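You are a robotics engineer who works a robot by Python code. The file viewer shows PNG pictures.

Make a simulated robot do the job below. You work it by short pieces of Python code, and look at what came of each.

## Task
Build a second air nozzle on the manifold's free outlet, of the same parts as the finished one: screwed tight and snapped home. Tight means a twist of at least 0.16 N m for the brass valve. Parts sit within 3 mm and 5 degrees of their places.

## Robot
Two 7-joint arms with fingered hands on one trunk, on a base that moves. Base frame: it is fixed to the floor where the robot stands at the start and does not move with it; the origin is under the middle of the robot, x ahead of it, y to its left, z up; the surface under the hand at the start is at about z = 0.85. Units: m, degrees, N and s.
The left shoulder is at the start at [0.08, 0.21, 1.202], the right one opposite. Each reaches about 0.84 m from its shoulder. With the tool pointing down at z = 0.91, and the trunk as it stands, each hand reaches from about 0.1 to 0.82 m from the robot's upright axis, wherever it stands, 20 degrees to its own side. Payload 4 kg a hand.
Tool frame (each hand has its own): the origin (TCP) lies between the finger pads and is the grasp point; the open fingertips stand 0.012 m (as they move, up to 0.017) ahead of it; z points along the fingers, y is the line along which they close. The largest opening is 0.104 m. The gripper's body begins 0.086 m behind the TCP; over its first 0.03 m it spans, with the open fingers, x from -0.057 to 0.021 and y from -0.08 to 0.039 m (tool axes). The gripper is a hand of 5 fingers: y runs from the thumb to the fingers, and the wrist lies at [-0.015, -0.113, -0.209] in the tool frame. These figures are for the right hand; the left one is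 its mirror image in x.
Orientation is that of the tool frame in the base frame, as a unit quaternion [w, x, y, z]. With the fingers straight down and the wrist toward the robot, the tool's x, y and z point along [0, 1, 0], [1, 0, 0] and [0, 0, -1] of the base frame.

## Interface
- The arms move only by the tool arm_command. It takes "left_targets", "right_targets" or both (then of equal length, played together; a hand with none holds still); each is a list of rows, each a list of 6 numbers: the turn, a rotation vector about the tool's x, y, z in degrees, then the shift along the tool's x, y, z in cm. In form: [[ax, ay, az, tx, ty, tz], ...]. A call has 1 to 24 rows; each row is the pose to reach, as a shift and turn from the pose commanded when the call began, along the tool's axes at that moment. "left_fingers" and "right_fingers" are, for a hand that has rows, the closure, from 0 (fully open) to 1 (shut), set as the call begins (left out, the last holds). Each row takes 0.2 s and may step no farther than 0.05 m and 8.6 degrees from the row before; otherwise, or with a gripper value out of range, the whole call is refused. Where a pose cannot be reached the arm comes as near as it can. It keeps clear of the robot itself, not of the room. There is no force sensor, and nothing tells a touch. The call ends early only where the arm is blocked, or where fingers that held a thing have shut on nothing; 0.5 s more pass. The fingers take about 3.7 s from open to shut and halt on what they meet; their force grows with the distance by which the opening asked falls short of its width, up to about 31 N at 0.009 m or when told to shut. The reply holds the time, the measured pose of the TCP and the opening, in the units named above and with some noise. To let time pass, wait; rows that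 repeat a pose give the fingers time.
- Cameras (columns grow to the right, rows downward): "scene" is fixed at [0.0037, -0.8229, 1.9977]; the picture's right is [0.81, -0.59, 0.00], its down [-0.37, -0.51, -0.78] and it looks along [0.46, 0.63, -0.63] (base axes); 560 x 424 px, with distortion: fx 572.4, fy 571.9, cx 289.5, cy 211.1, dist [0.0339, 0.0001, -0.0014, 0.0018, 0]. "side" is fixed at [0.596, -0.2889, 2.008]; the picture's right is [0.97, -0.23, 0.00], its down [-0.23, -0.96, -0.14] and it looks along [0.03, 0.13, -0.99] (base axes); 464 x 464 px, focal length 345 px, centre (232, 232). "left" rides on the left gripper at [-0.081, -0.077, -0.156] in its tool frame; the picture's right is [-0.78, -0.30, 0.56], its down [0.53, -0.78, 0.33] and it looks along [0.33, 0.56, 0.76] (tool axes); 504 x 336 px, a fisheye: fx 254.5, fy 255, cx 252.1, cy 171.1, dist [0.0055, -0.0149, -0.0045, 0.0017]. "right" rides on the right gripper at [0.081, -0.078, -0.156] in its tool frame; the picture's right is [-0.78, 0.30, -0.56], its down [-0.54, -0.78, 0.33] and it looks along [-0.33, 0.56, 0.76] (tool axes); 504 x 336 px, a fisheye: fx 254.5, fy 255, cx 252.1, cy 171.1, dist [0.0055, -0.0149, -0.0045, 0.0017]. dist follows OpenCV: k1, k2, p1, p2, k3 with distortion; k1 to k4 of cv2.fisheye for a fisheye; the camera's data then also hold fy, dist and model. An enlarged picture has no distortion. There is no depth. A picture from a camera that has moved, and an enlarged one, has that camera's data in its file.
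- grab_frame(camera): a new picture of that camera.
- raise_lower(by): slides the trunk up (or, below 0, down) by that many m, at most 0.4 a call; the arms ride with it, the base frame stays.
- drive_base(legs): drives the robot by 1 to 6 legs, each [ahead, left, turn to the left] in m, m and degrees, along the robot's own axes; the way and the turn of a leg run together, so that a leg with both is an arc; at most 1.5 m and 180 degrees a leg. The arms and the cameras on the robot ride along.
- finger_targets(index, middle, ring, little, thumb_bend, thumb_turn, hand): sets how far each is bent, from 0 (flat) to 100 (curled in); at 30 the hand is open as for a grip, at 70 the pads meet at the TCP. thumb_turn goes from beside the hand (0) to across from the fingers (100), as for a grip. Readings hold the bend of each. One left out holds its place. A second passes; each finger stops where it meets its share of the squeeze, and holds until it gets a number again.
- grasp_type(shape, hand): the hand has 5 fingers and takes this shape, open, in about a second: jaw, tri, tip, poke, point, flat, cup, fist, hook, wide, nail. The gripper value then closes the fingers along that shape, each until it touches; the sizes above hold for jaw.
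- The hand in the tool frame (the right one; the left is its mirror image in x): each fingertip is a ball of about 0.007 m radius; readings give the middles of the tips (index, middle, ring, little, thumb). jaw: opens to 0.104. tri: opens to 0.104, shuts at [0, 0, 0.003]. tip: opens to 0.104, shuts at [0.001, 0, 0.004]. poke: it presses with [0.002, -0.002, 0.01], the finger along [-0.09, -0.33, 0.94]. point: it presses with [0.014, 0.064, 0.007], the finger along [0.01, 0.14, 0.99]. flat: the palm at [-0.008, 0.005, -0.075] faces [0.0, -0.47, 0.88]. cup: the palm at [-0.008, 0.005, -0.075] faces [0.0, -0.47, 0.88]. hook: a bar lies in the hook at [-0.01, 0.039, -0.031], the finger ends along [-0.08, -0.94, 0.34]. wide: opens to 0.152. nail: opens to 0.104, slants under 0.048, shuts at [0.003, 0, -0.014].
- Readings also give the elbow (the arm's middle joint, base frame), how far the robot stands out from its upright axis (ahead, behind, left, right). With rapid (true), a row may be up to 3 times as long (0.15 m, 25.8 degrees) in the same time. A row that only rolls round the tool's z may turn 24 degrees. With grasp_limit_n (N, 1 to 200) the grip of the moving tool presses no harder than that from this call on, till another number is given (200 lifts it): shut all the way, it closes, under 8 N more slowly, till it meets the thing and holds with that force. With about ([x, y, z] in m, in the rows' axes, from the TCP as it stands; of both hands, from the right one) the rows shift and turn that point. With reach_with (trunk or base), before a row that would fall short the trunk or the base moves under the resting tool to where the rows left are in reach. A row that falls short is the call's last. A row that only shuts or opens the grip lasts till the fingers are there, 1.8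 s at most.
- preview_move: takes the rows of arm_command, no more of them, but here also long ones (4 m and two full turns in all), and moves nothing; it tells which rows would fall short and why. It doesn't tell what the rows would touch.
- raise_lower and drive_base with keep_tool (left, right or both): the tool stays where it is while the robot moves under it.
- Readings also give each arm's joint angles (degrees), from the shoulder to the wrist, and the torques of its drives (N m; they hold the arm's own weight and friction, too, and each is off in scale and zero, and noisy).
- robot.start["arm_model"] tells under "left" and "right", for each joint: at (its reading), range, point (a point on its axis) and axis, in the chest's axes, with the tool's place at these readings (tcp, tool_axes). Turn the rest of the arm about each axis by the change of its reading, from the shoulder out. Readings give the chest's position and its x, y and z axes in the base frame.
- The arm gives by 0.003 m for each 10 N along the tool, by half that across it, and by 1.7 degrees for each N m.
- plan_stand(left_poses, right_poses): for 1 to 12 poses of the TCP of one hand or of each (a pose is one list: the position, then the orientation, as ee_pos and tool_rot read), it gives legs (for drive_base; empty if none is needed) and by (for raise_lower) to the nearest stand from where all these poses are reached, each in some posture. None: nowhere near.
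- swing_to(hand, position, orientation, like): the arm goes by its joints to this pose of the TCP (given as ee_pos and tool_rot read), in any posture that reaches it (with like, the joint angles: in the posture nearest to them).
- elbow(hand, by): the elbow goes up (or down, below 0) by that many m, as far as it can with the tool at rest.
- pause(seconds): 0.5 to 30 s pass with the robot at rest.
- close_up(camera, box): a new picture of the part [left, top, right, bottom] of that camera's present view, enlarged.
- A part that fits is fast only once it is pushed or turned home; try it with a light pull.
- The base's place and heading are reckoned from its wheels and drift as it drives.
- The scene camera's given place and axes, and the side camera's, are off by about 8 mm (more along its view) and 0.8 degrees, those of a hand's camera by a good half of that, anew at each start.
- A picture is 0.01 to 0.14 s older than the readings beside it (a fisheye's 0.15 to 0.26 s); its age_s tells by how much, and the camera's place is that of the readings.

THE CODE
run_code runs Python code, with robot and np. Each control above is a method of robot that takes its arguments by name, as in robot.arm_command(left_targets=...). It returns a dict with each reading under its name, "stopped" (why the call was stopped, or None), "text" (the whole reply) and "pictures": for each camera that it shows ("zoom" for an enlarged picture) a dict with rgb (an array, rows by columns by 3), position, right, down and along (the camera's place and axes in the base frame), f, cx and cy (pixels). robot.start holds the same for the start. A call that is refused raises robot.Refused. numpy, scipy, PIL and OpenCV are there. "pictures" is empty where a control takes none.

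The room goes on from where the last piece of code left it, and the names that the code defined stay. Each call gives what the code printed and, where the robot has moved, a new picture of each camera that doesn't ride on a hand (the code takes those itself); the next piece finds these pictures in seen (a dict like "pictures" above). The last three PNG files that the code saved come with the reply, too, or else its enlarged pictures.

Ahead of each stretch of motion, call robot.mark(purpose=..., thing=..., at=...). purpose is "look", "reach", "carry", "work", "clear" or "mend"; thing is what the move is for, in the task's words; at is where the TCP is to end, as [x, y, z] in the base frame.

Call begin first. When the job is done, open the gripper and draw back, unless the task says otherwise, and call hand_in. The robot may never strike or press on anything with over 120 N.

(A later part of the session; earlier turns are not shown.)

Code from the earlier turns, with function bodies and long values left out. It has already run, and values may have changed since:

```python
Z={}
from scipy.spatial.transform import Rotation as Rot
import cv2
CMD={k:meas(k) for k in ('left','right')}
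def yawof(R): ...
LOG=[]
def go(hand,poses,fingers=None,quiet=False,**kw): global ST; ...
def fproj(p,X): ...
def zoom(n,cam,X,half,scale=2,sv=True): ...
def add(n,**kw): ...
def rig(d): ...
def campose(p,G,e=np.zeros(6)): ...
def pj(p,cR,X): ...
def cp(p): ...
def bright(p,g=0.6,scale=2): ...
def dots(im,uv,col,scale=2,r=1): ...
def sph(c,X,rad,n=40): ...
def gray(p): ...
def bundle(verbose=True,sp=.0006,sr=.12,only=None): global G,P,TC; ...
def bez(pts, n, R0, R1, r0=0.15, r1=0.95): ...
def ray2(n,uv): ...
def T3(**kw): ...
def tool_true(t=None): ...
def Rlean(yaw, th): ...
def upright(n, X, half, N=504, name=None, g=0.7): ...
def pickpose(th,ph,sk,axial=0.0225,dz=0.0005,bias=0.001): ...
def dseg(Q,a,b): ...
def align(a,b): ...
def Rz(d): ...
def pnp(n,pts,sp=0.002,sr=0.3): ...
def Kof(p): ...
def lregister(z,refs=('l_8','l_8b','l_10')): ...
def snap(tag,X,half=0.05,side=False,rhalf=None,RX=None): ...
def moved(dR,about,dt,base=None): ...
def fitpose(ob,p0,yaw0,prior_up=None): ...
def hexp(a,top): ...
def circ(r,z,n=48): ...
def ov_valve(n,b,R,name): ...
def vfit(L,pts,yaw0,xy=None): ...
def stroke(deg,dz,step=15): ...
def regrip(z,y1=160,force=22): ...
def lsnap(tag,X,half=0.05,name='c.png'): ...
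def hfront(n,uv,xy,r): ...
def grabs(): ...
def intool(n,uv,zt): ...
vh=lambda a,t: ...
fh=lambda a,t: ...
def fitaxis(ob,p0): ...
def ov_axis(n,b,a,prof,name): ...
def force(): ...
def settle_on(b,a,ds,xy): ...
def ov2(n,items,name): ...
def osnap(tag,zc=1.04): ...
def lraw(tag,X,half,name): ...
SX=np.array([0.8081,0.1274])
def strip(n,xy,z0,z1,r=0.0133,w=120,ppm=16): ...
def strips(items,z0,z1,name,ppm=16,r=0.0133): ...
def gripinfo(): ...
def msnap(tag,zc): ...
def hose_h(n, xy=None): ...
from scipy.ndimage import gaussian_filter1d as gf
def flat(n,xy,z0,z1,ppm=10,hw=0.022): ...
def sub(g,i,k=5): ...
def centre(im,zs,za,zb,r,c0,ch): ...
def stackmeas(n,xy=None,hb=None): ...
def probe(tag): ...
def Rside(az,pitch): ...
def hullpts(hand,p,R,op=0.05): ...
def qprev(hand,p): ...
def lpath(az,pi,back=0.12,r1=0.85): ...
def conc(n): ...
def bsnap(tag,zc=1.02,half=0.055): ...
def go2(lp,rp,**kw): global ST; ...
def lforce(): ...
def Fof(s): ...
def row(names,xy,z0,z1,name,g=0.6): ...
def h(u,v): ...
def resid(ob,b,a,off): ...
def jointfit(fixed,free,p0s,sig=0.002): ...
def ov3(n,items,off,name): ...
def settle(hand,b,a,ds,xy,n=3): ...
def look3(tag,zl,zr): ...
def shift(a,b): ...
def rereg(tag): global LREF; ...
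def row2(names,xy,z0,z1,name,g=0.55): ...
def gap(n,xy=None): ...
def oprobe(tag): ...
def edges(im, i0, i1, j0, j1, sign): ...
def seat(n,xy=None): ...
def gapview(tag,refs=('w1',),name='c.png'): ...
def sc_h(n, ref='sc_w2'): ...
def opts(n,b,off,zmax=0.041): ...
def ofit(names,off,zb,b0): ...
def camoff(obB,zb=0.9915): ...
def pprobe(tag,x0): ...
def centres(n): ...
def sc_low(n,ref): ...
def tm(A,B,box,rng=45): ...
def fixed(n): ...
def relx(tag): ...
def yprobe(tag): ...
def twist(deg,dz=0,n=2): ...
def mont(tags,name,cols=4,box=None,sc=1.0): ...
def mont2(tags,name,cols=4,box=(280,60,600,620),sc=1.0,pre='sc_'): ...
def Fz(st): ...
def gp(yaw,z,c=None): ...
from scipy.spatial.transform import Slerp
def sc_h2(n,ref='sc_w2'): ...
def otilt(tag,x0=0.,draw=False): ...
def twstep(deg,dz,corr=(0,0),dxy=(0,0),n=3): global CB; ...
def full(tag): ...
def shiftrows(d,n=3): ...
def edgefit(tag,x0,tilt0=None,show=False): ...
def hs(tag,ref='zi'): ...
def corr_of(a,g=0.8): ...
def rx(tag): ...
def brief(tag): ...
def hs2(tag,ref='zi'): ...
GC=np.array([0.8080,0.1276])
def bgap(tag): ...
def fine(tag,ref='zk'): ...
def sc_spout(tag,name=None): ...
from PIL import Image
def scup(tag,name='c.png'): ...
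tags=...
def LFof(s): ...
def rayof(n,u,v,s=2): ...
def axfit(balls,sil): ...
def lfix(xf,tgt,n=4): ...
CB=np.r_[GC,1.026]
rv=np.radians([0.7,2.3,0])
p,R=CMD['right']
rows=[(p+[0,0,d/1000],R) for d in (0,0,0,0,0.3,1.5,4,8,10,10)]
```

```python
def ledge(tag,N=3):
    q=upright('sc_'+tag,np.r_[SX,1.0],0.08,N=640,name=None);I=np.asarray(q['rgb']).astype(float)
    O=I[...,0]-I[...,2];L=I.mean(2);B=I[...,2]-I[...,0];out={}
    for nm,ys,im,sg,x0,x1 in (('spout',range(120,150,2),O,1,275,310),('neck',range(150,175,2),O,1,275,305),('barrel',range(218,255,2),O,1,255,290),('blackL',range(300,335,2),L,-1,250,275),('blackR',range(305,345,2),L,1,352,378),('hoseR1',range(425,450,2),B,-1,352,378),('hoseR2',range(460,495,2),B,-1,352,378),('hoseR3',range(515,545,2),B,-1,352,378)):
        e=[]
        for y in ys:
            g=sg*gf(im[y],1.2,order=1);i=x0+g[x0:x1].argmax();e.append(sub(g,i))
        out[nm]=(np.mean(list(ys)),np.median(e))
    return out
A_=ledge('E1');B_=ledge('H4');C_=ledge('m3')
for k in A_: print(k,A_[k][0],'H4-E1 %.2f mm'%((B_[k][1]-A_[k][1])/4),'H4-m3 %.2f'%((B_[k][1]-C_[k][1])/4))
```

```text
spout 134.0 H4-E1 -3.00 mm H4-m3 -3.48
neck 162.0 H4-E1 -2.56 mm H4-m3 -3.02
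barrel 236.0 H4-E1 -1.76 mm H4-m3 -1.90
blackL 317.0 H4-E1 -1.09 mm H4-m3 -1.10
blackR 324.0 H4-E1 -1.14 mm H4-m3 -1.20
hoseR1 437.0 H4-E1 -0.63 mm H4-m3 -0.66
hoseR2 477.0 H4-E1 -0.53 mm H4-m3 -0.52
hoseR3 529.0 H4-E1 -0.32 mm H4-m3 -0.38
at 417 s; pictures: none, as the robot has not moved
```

```python
pl,Rl=CMD['left']
lp=[(pl+np.array([-0.6-0.12*d,-0.6-0.04*d,-d])/1000,Rl) for d in (0,0,0,0,0.5,3,7,11,14.5,14.5)]
robot.mark(purpose='work',thing='blue hose',at=[float(v) for v in lp[-1][0]])
go('left',lp,fingers=1.0,grasp_limit_n=20)
x,a=full('H5');scup('H5');print(hs2('H5'))
def lean(tag):
    B_=ledge(tag);print(tag,' '.join('%s %.2f'%(k,(B_[k][1]-C_[k][1])/4) for k in B_))
lean('H5')
```

```text
t=420.2 left pos [0.8053 0.13   0.9977] err_mm [ 0.4 -0.   9.2] rot_err [-0.47 -1.13  0.18] yaw 48.2 open 0.0206 stopped None
   q [-22.2, -1.2, -32.1, 106.1, 106.2, 52.3, -25.4] tau [-1.84, -4.68, -0.24, -0.92, 1.59, 1.07, -0.72] chest z 1.2017
H5 yaw 67 cmd z 1.0430 F [-1.1 -0.3  1. ] L [ -2.8   0.7 -17.2] x 1.22 spout -0.35 mm tau7 [0.01, 1.03, -0.11]
H5 hose side -0.13 height -0.11 mm (0 = snapped in) q 0.99
centre [ 1.1 -0.3] d 28.4 [55.0, 55.0, 95.0, 96.0, 54.0, 100.0]
[0.0091, 0.027, 0.0044] [-0.0098, 0.026, 0.0033] [0.0003, -0.0287, 0.0031] [0.8054, 0.1295, 1.0425] 0.0401
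H5 tilt [-3.    0.29] offs [ 0.82  0.33 -0.89  0.01  1.74 -1.59 -0.11 -0.03] med 0.31
(np.float64(-0.18), np.float64(-0.11), 0.97)
H5 spout -2.63 neck -1.75 barrel -0.62 blackL -0.12 blackR -0.30 hoseR1 -0.16 hoseR2 -0.11 hoseR3 -0.06
at 420 s; pictures: scene, side, a.png, b.png, c.png
```

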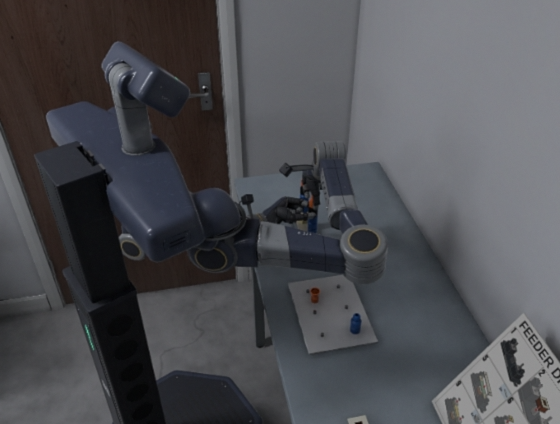

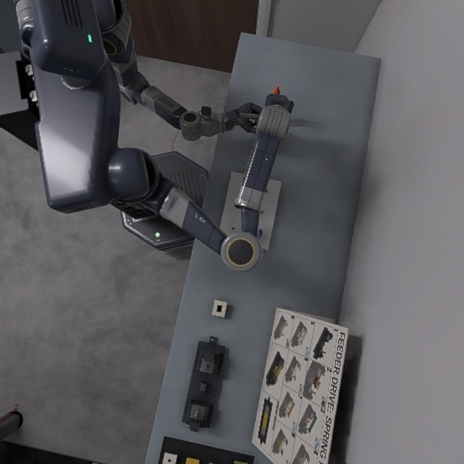

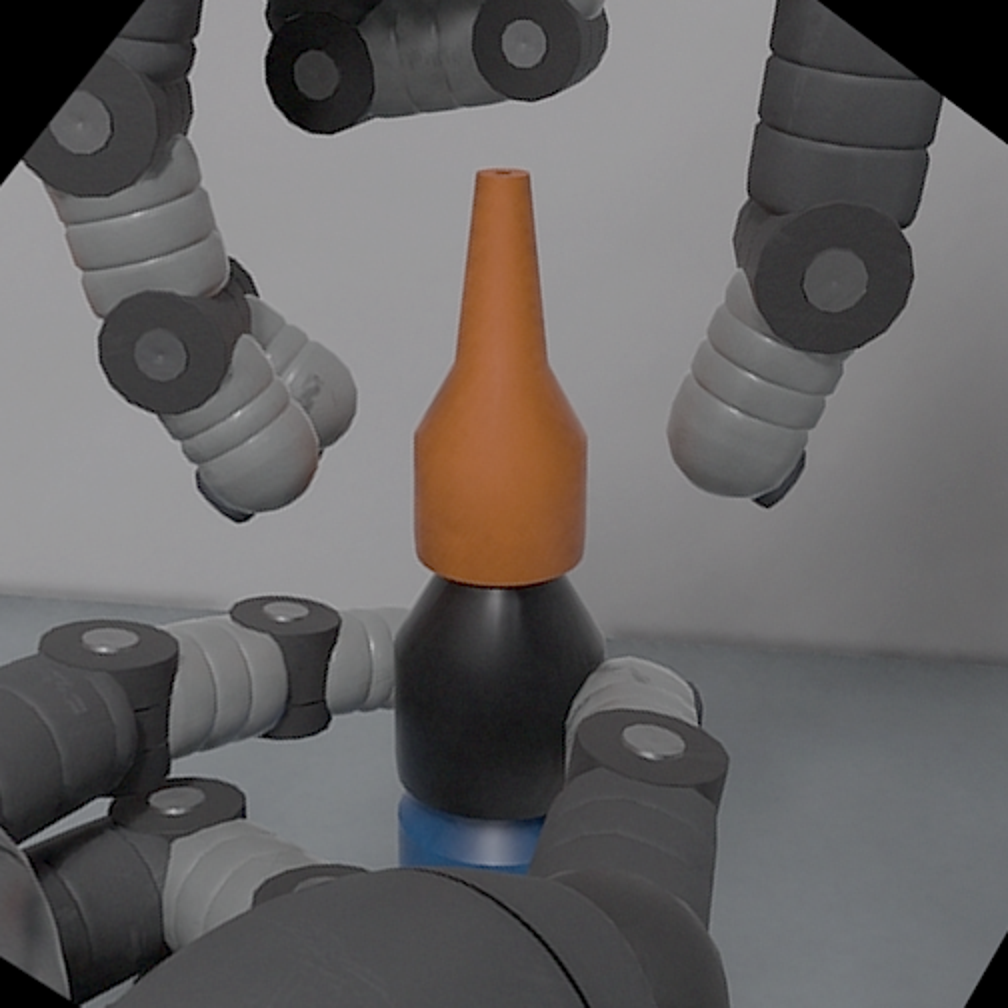

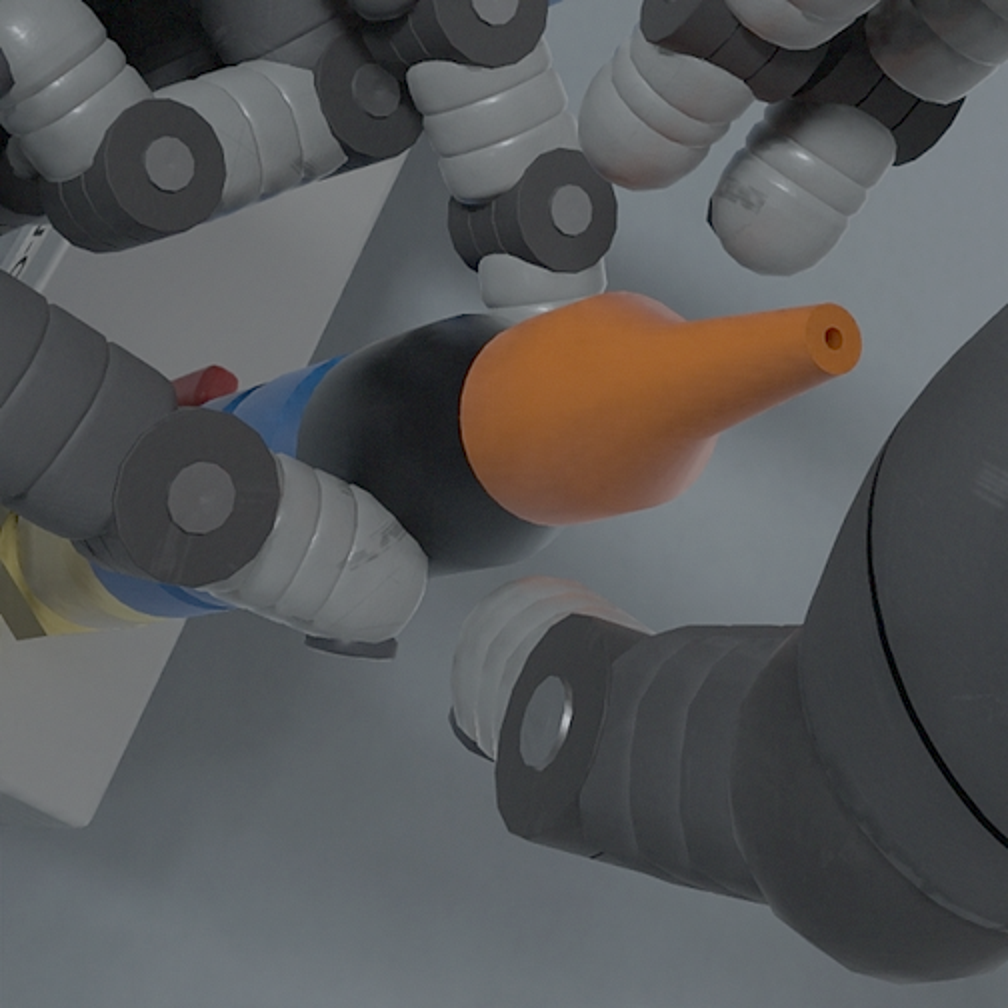

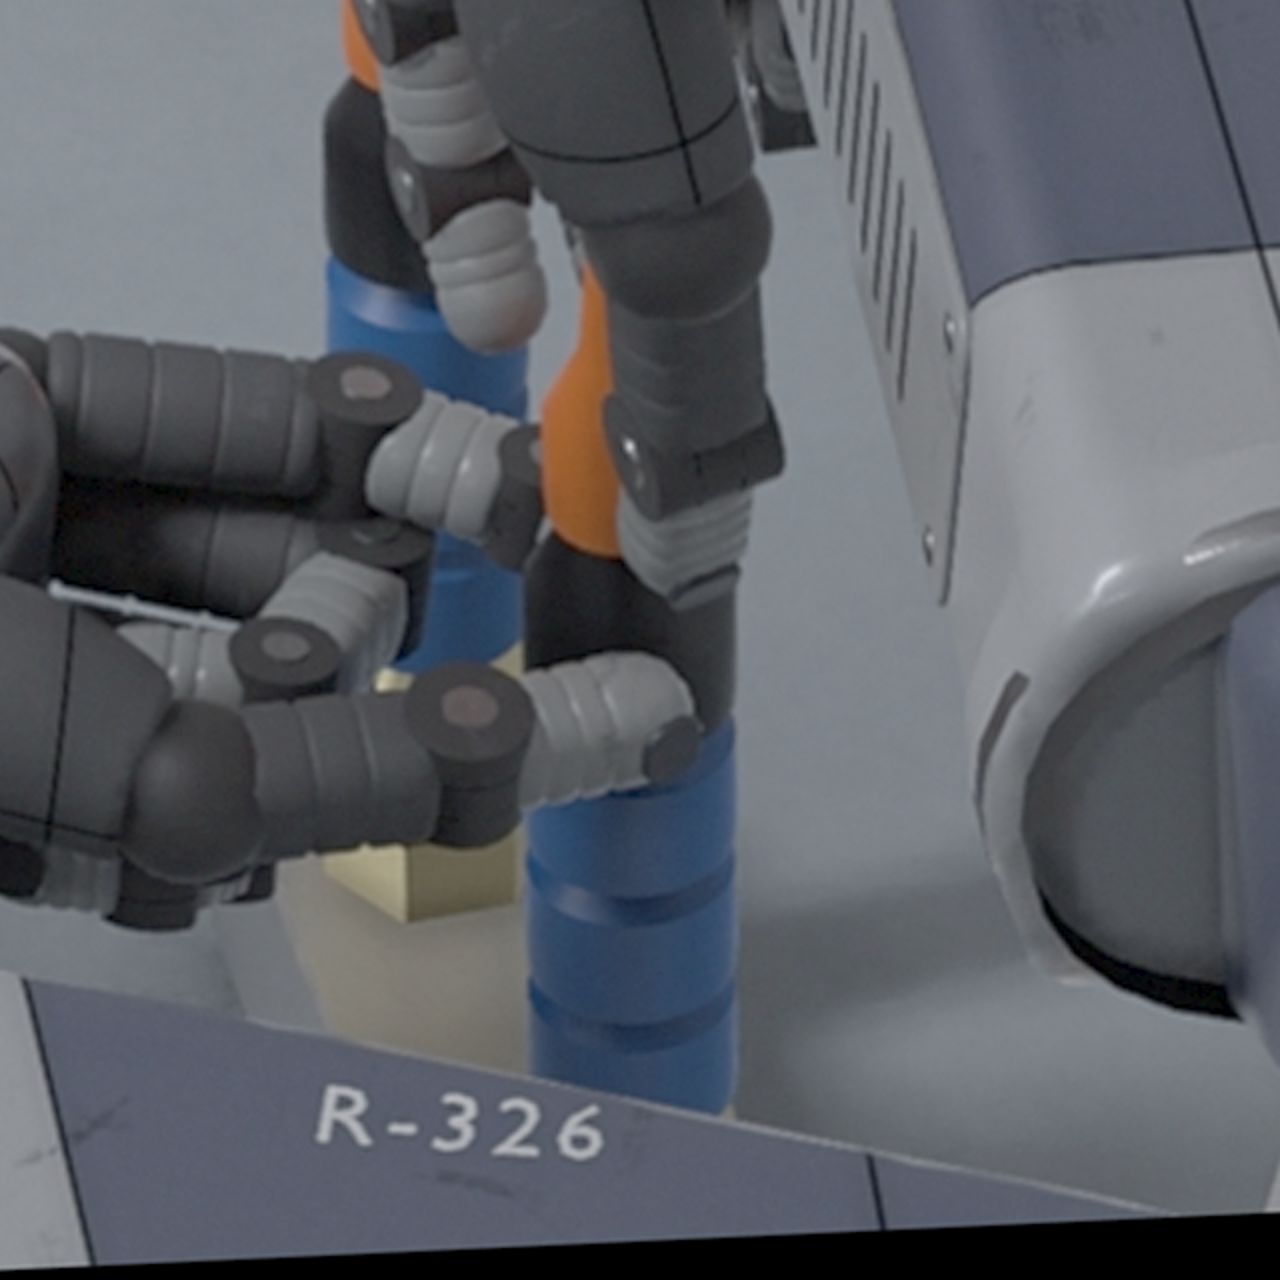

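```python
ims=[]
for tag in ('s5','t0','t1','t4','t5','t6','t7','t8','u1','w1','w3','w4','w5'):
    if 'sc_'+tag not in Z: continue
    q=upright('sc_'+tag,np.r_[SX,1.01],0.09,N=640,name=None);I=np.asarray(q['rgb']).astype(float)
    J=np.ascontiguousarray((255*(I/255)**0.6).astype('uint8')[:,200:420]);cv2.putText(J,tag,(5,25),0,0.8,(255,255,0),2);ims.append(J)
ims+= [np.zeros_like(ims[0])]*(14-len(ims))
Image.fromarray(np.vstack([np.hstack(ims[:7]),np.hstack(ims[7:])])).save('a.png')
for i in range(89,101):
    hd,c,s=LOG[i];print(i,hd,s['t'],c[0].round(4),Fof(s).round(1),LFof(s).round(1),s['right_opening'],s['left_opening'],s['left_ee_pos'])
```

```text
89 right 224.4 [0.8055 0.1276 1.0341] [-2.1 -1.8 -0.9] [ 1.7  2.  10.4] 0.0149 0.1036 [0.8155, 0.3784, 0.9866]
90 left 233.8 [0.7822 0.1507 1.0042] [-1.2 -1.9 -1.5] [-2.5  1.5 -1.4] 0.0159 0.0497 [0.7811, 0.1513, 1.0043]
91 left 235.3 [0.8068 0.1304 1.0044] [-0.8 -1.8 -2.3] [ 0.1  0.7 -0.9] 0.0159 0.0374 [0.8058, 0.1329, 1.0056]
92 left 238.0 [0.8068 0.1304 1.0044] [-0.2 -1.4 -2.2] [ 0.8 -1.4  0.2] 0.0159 0.0203 [0.8077, 0.1316, 1.0056]
93 right 238.7 [0.8055 0.1276 1.0346] [ 0.7  0.2 -1.2] [-0.2 -0.5  1.3] 0.0163 0.021 [0.8069, 0.13, 1.0046]
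94 right 244.8 [0.8055 0.1276 1.0659] [0.6 0.9 7.9] [ 2.5 -2.3 -7.4] 0.0132 0.0207 [0.8061, 0.1306, 1.0291]
95 right 245.4 [0.8055 0.1276 1.0719] [-0.3 -0.3 10.5] [ 2.2 -1.3 -9.3] 0.0133 0.0207 [0.806, 0.1304, 1.0312]
96 right 246.8 [0.8055 0.1276 1.0809] [ 0.2 -0.3 -0.2] [ 2.5 -0.5 -0.5] 0.0134 0.0195 [0.8066, 0.131, 1.0256]
97 left 249.5 [0.8093 0.1326 1.0145] [-0.  -0.6  0.5] [ 0.8  0.5 -0.6] 0.0136 0.0221 [0.8101, 0.1332, 1.0158]
98 left 251.0 [0.8079 0.1316 0.995 ] [ 0.8 -0.  -0.8] [  0.2   0.4 -11. ] 0.0136 0.0229 [0.8069, 0.1318, 1.0009]
99 left 252.3 [0.8079 0.1316 1.0015] [ 0.2 -0.5 -0.1] [ 0.7  0.5 -0.8] 0.0144 0.0464 [0.8081, 0.132, 1.0025]
100 right 259.0 [0.8055 0.1285 1.0409] [-1.7 -1.4 -0.5] [ 3.  -1.1  9.7] 0.0149 0.047 [0.8159, 0.3778, 0.9844]
at 420 s; pictures: a.png
```

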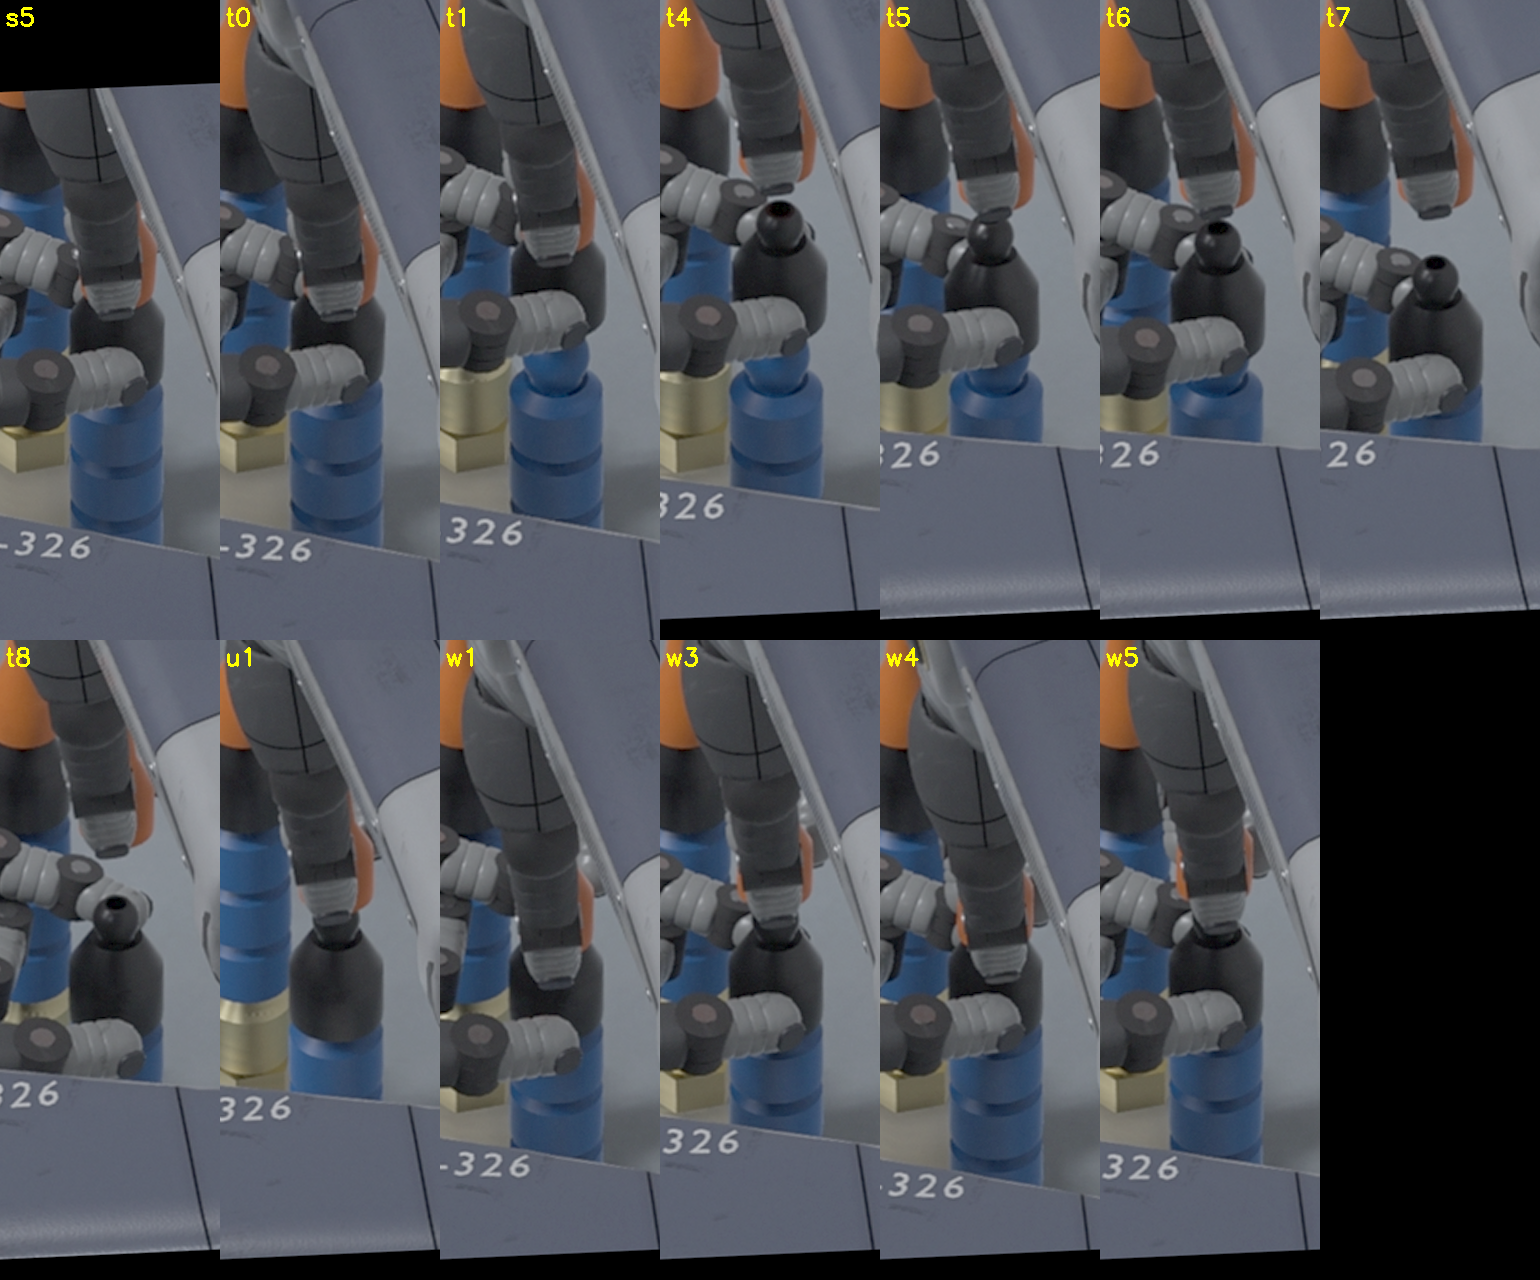

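```python
ims=[]
for tag in ('C3','D3','D4','E1','H2','H4'):
    q=upright('l_'+tag,np.r_[SX,1.028],0.045,N=640,name=None);I=np.asarray(q['rgb']).astype(float)
    J=np.ascontiguousarray((255*(I/255)**0.6).astype('uint8')[:,90:550]);cv2.putText(J,tag,(5,25),0,0.8,(255,255,0),2);ims.append(J)
Image.fromarray(np.vstack([np.hstack(ims[:3]),np.hstack(ims[3:])])).save('a.png')
for i in range(108,130):
    hd,c,s=LOG[i];print(i,hd,s['t'],[g for t,g in tags if abs(t-s['t'])<0.05][:1],c[0].round(4),Fof(s).round(1),LFof(s).round(1),s['right_opening'],s['left_opening'],s['left_ee_pos'])
```

```text
108 right 266.0 ['v1'] [0.804  0.127  1.0249] [ -0.9   0.6 -14. ] [ 2.9 -1.2  9.7] 0.0156 0.047 [0.815, 0.3783, 0.985]
109 right 276.3 ['w4'] [0.8053 0.1265 1.026 ] [-1.4 -1.  -6.7] [-0.4 -0.2 -3.7] 0.0145 0.0194 [0.8051, 0.1326, 1.0037]
110 right 279.4 ['w6'] [0.8047 0.1256 1.0291] [-3.  -2.1 -7.5] [ 0.5 -0.1 -2.8] 0.015 0.0214 [0.8058, 0.132, 1.0041]
111 right 280.2 ['w7'] [0.806  0.1265 1.0271] [-1.8 -1.2 -8.6] [ 0.2 -1.  -2.4] 0.0154 0.0214 [0.8057, 0.132, 1.0041]
112 right 281.3 ['w8'] [0.8065 0.127  1.0313] [-1.  -1.1  1.7] [ 1.  -1.  -2.4] 0.0358 0.0214 [0.8058, 0.1319, 1.0041]
113 right 282.9 [] [0.808 0.128 1.096] [ 0.1 -0.3  0.5] [-0.4 -0.1 -3.1] 0.0333 0.0209 [0.8058, 0.1318, 1.0043]
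114 right 285.7 ['x1'] [0.8072 0.124  1.0876] [ 0.5 -0.2 -0.5] [-0.1 -0.4 -3.4] 0.0001 0.0203 [0.8059, 0.1321, 1.0043]
115 right 287.0 ['x2'] [0.8072 0.1254 1.0771] [-1.5 -1.9 -4.3] [ 0.2 -0.7 -3.4] 0.0001 0.0204 [0.8057, 0.1321, 1.0042]
116 right 288.3 ['x3'] [0.8092 0.1268 1.0731] [ -0.5  -0.9 -10.5] [-0.2 -0.5 -3.5] 0.0001 0.0203 [0.8056, 0.132, 1.0044]
117 right 289.4 ['x4'] [0.8112 0.1281 1.0734] [-1.6 -1.2 -6. ] [-1.1  0.3 -3.4] 0.0001 0.0203 [0.8057, 0.1319, 1.0045]
118 right 290.8 ['x5'] [0.8073 0.1254 1.075 ] [-0.9 -1.  -2.9] [-0.9  0.5 -3.6] 0.0001 0.0203 [0.8057, 0.1318, 1.0045]
119 right 291.9 [] [0.8062 0.1277 1.094 ] [-0.4 -1.2  0.9] [ 2.  -0.2 -2. ] 0.0001 0.0188 [0.8053, 0.1318, 1.0039]
120 right 300.0 ['y1'] [0.8062 0.1277 1.0352] [ 0.1  0.2 -0.9] [ 0.9  0.2 -0.1] 0.025 0.0195 [0.8059, 0.1318, 1.0041]
121 right 301.3 [] [0.8072 0.127  1.0342] [-0.9 -0.1  0.5] [0. 0. 0.] 0.0133 0.0195 [0.806, 0.1321, 1.004]
122 right 302.6 ['y2'] [0.8072 0.127  1.0412] [-1.2 -1.5  7.3] [ 0.4 -0.1 -4.4] 0.0133 0.0207 [0.8071, 0.1309, 1.005]
123 right 303.4 ['y3'] [0.8074 0.1268 1.0412] [-1.6 -1.4  7. ] [-1.4  0.7 -4.3] 0.0125 0.0199 [0.8075, 0.1307, 1.0051]
124 right 304.2 ['y4'] [0.8076 0.1267 1.0412] [-2.1 -0.9  7.3] [ 0.1 -0.1 -4.6] 0.012 0.0202 [0.8071, 0.131, 1.0054]
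125 right 305.7 ['z1'] [0.8076 0.1267 1.0346] [-0.4 -0.4  0.9] [-0.4 -0.8 -0.3] 0.0117 0.0188 [0.8069, 0.1317, 1.0032]
126 right 307.1 ['z2'] [0.8076 0.1267 1.0307] [ 0.5 -1.1 -4.7] [ 0.1 -1.2 -0.9] 0.0118 0.0224 [0.8068, 0.132, 1.0037]
127 right 308.4 ['z3'] [0.8076 0.1267 1.0282] [ 0.5 -1.5 -7.8] [ 0.7 -1.1 -1.1] 0.0118 0.0215 [0.8059, 0.1309, 1.0037]
128 right 310.3 ['z4'] [0.8076 0.1267 1.024 ] [  1.1   1.1 -13.9] [ 1.6 -2.5 -0.9] 0.011 0.019 [0.8056, 0.1308, 1.0039]
129 right 311.7 ['z5'] [0.8076 0.1263 1.0195] [  1.8   1.9 -18. ] [-0.3 -1.   2.6] 0.011 0.019 [0.8054, 0.1307, 1.0033]
at 420 s; pictures: a.png
```

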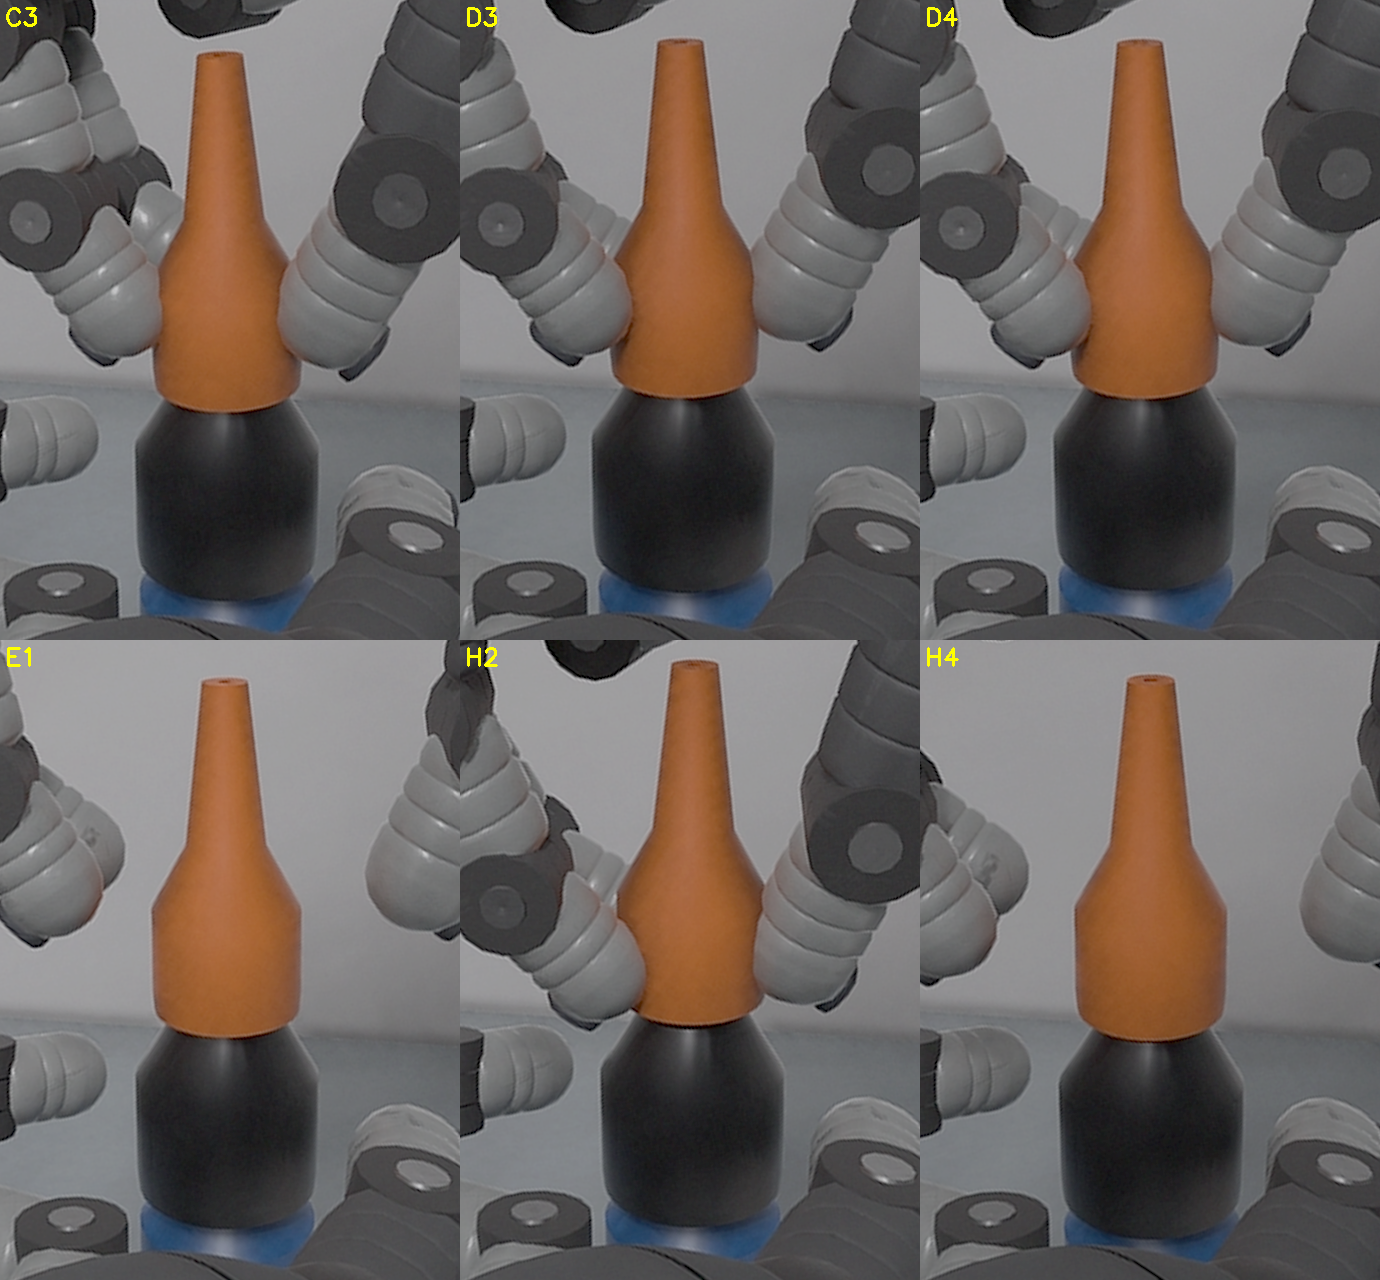

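```python
pl,Rl=CMD['left'];pr,Rr=CMD['right']
G0=gp(72,1.0365);G0=moved(Rot.from_rotvec(np.radians([0,-1.0,0])).as_matrix(),np.r_[GC,1.026],np.array([-0.0003,0,0]),base=G0)
S_=Slerp([0,1],Rot.from_matrix([Rr,G0[1]]))
ks=(0.3,0.65,0.9,1,1)
rp=[(pr+(G0[0]-pr)*k,S_(k).as_matrix()) for k in ks]
lp=[(pl+np.array([0.0016,0.0003,0.0075])*k,Rl) for k in ks]
robot.mark(purpose='reach',thing='orange nozzle tip',at=[float(v) for v in rp[-1][0]])
go2(lp,rp,right_fingers=0.72)
x,a=full('J0');scup('J0');print(hs2('J0'));lean('J0')
```

```text
t=421.5 left pos [0.8068 0.1307 1.0003] err_mm [0.3 0.4 4.3] rot_err [-0.24 -0.53  0.2 ] yaw 48.2 open 0.02 stopped None
   q [-22.2, -0.8, -32.1, 106.9, 107.9, 52.8, -27.3] tau [-1.07, 0.06, 0.63, 3.49, 0.17, 0.72, -0.46] chest z 1.2018
t=421.5 right pos [0.8082 0.126  1.0363] err_mm [ 1.3 -0.4 -0.2] rot_err [-0.08 -0.26 -0.19] yaw 71.8 open 0.0286 stopped None
   q [43.1, 89.6, -80.6, 98.6, 100.8, -63.2, -18.1] tau [-0.66, 9.53, 5.75, 0.44, 0.18, 1.03, -0.1] chest z 1.2018
J0 yaw 72 cmd z 1.0365 F [-1.9 -0.8  2.4] L [-0.6  1.6 -8.5] x 0.81 spout -0.70 mm tau7 [0.18, 1.03, -0.1]
J0 hose side -0.09 height -0.01 mm (0 = snapped in) q 0.99
centre [-0.9  0.2] d 23.2 [59.0, 59.0, 95.0, 96.0, 59.0, 100.0]
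[0.0092, 0.021, 0.0041] [-0.0086, 0.022, 0.0039] [-0.0007, -0.023, 0.0027] [0.8082, 0.126, 1.0363] 0.0286
J0 tilt [-2.69  0.57] offs [ 1.28 -0.11 -1.16 -0.34  2.86 -2.16 -0.15 -0.02] med 0.30
(np.float64(-0.09), np.float64(-0.11), 0.98)
J0 spout -2.26 neck -1.75 barrel -0.62 blackL -0.05 blackR -0.23 hoseR1 -0.16 hoseR2 -0.10 hoseR3 -0.02
at 422 s; pictures: scene, side, a.png, b.png, c.png
```

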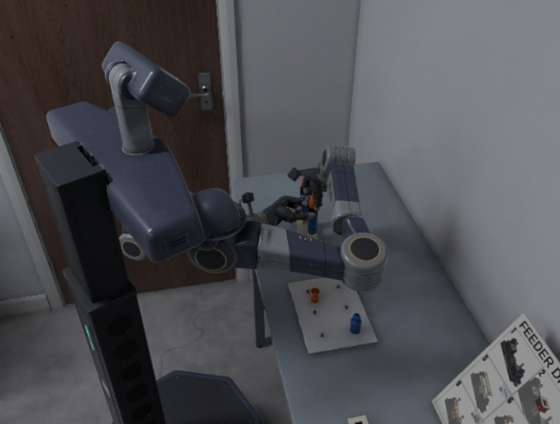

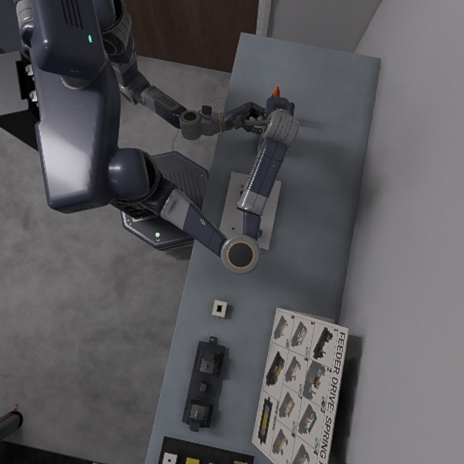

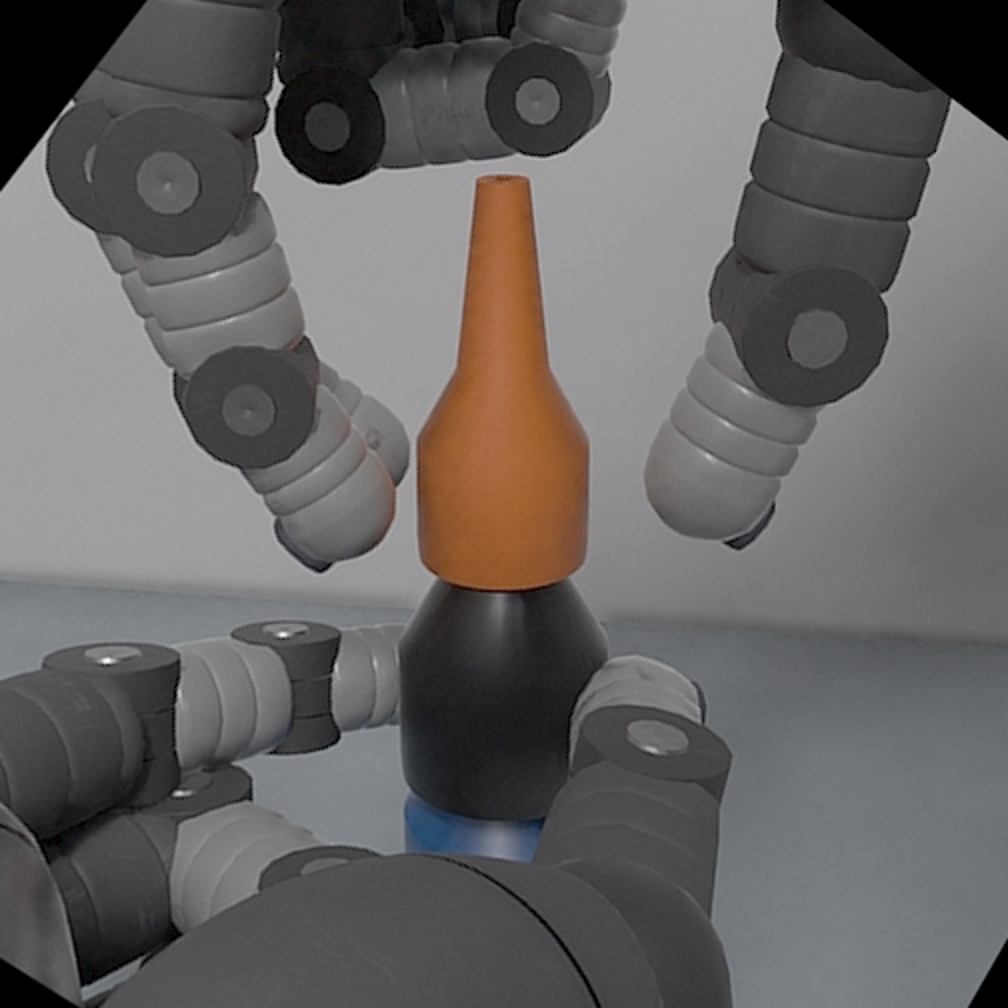

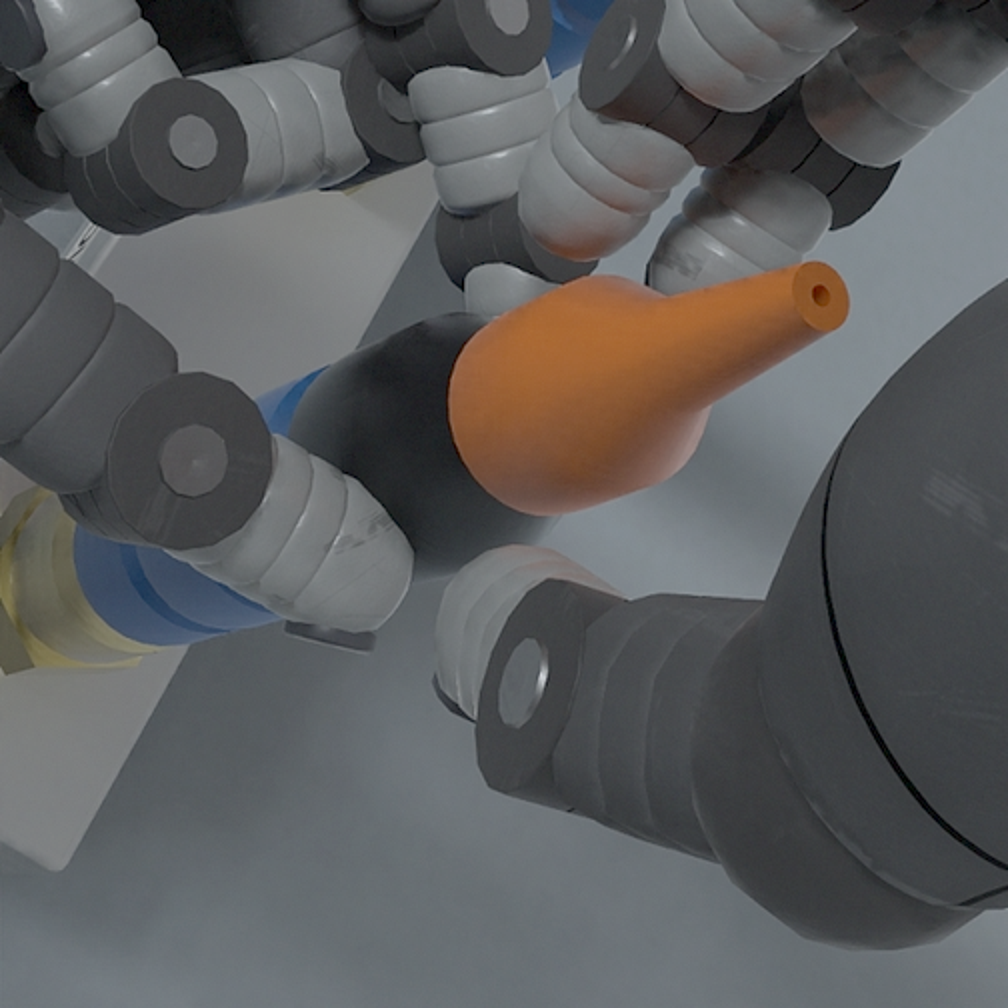

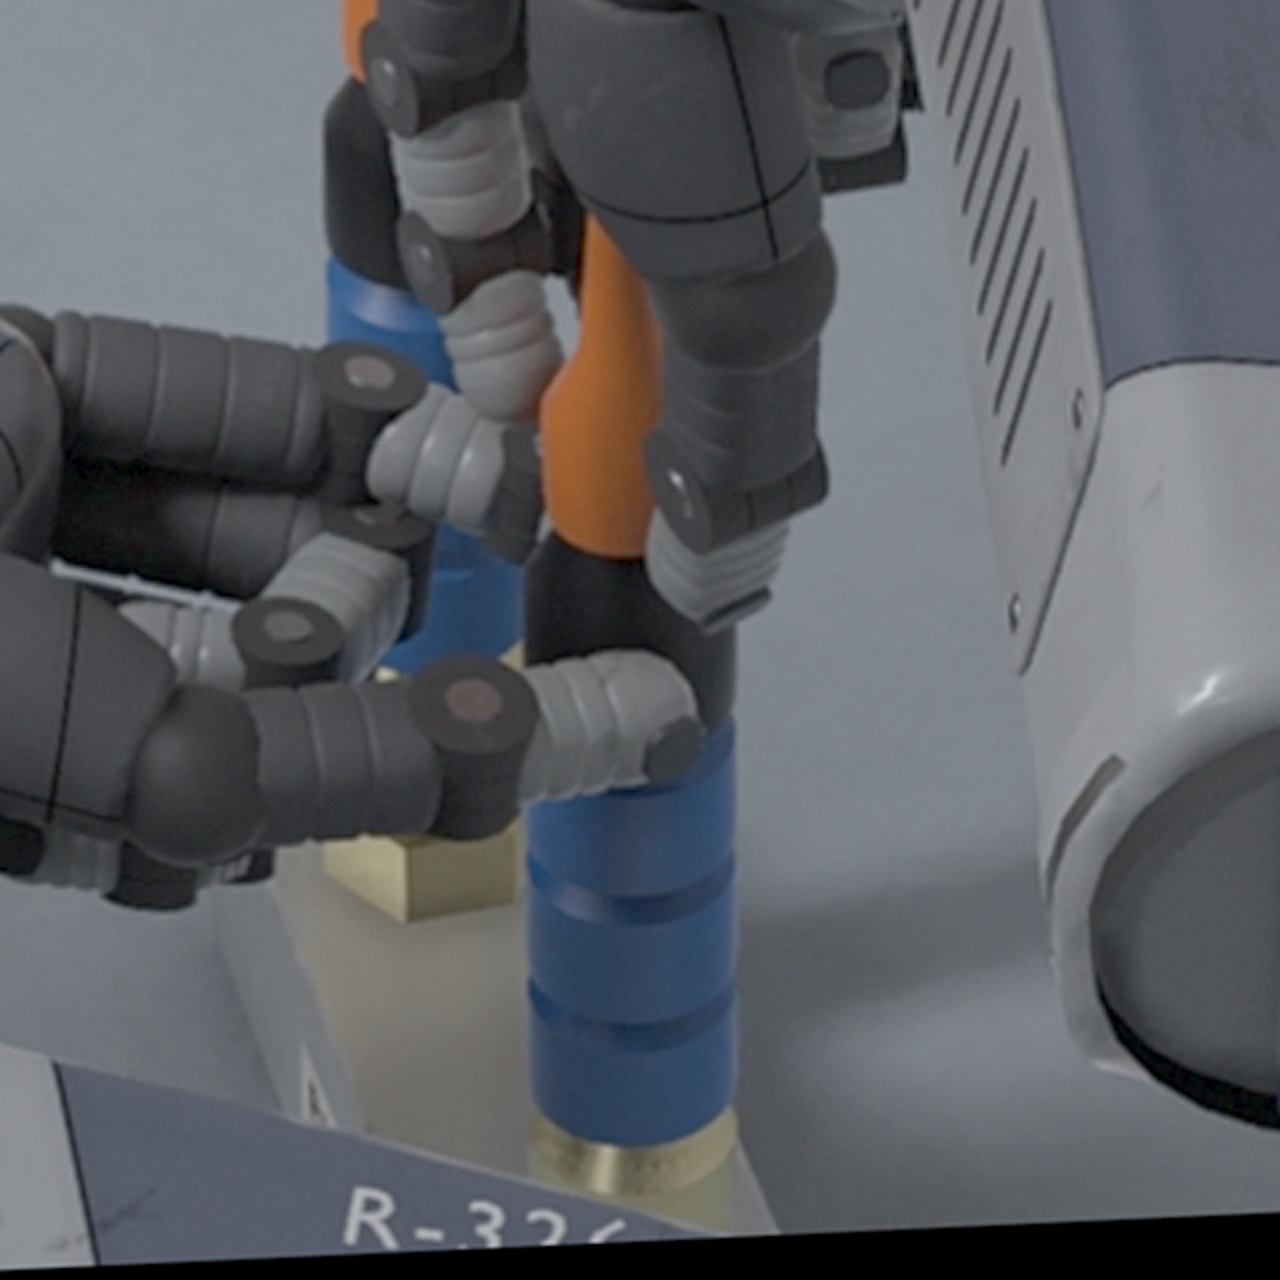

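```python
pr,Rr=CMD['right']
rows=[(pr+np.array([-0.3*k,0.2*k,-d])/1000,Rr) for k,d in ((0.5,0.3),(1,0.7),(1,1.1),(1,1.5),(1,1.9),(1,2.2),(1,2.2))]
go('right',rows,fingers=1.0,grasp_limit_n=20,quiet=True)
x,a=full('J1');scup('J1');print(hs2('J1'));lean('J1')
```

```text
J1 yaw 72 cmd z 1.0343 F [-3.1 -2.4  0.2] L [-0.2  2.2 -8.7] x 0.83 spout -1.20 mm tau7 [0.16, 0.3, -0.14]
J1 hose side -0.10 height -0.07 mm (0 = snapped in) q 0.99
centre [1.7 0.7] d 15.3 [64.0, 67.0, 100.0, 100.0, 64.0, 100.0]
[0.0094, 0.0139, 0.004] [-0.0083, 0.0122, 0.004] [0.0005, -0.0146, 0.0012] [0.809, 0.1265, 1.0353] 0.011
J1 tilt [-1.11  1.19] offs [ 1.2  -1.03 -0.74 -0.32  2.16 -1.7  -0.15 -0.05] med 0.30
(np.float64(-0.09), np.float64(-0.11), 0.98)
J1 spout -1.51 neck -1.33 barrel -0.54 blackL -0.00 blackR -0.26 hoseR1 -0.12 hoseR2 -0.08 hoseR3 -0.07
at 424 s; pictures: scene, side, a.png, b.png, c.png
```

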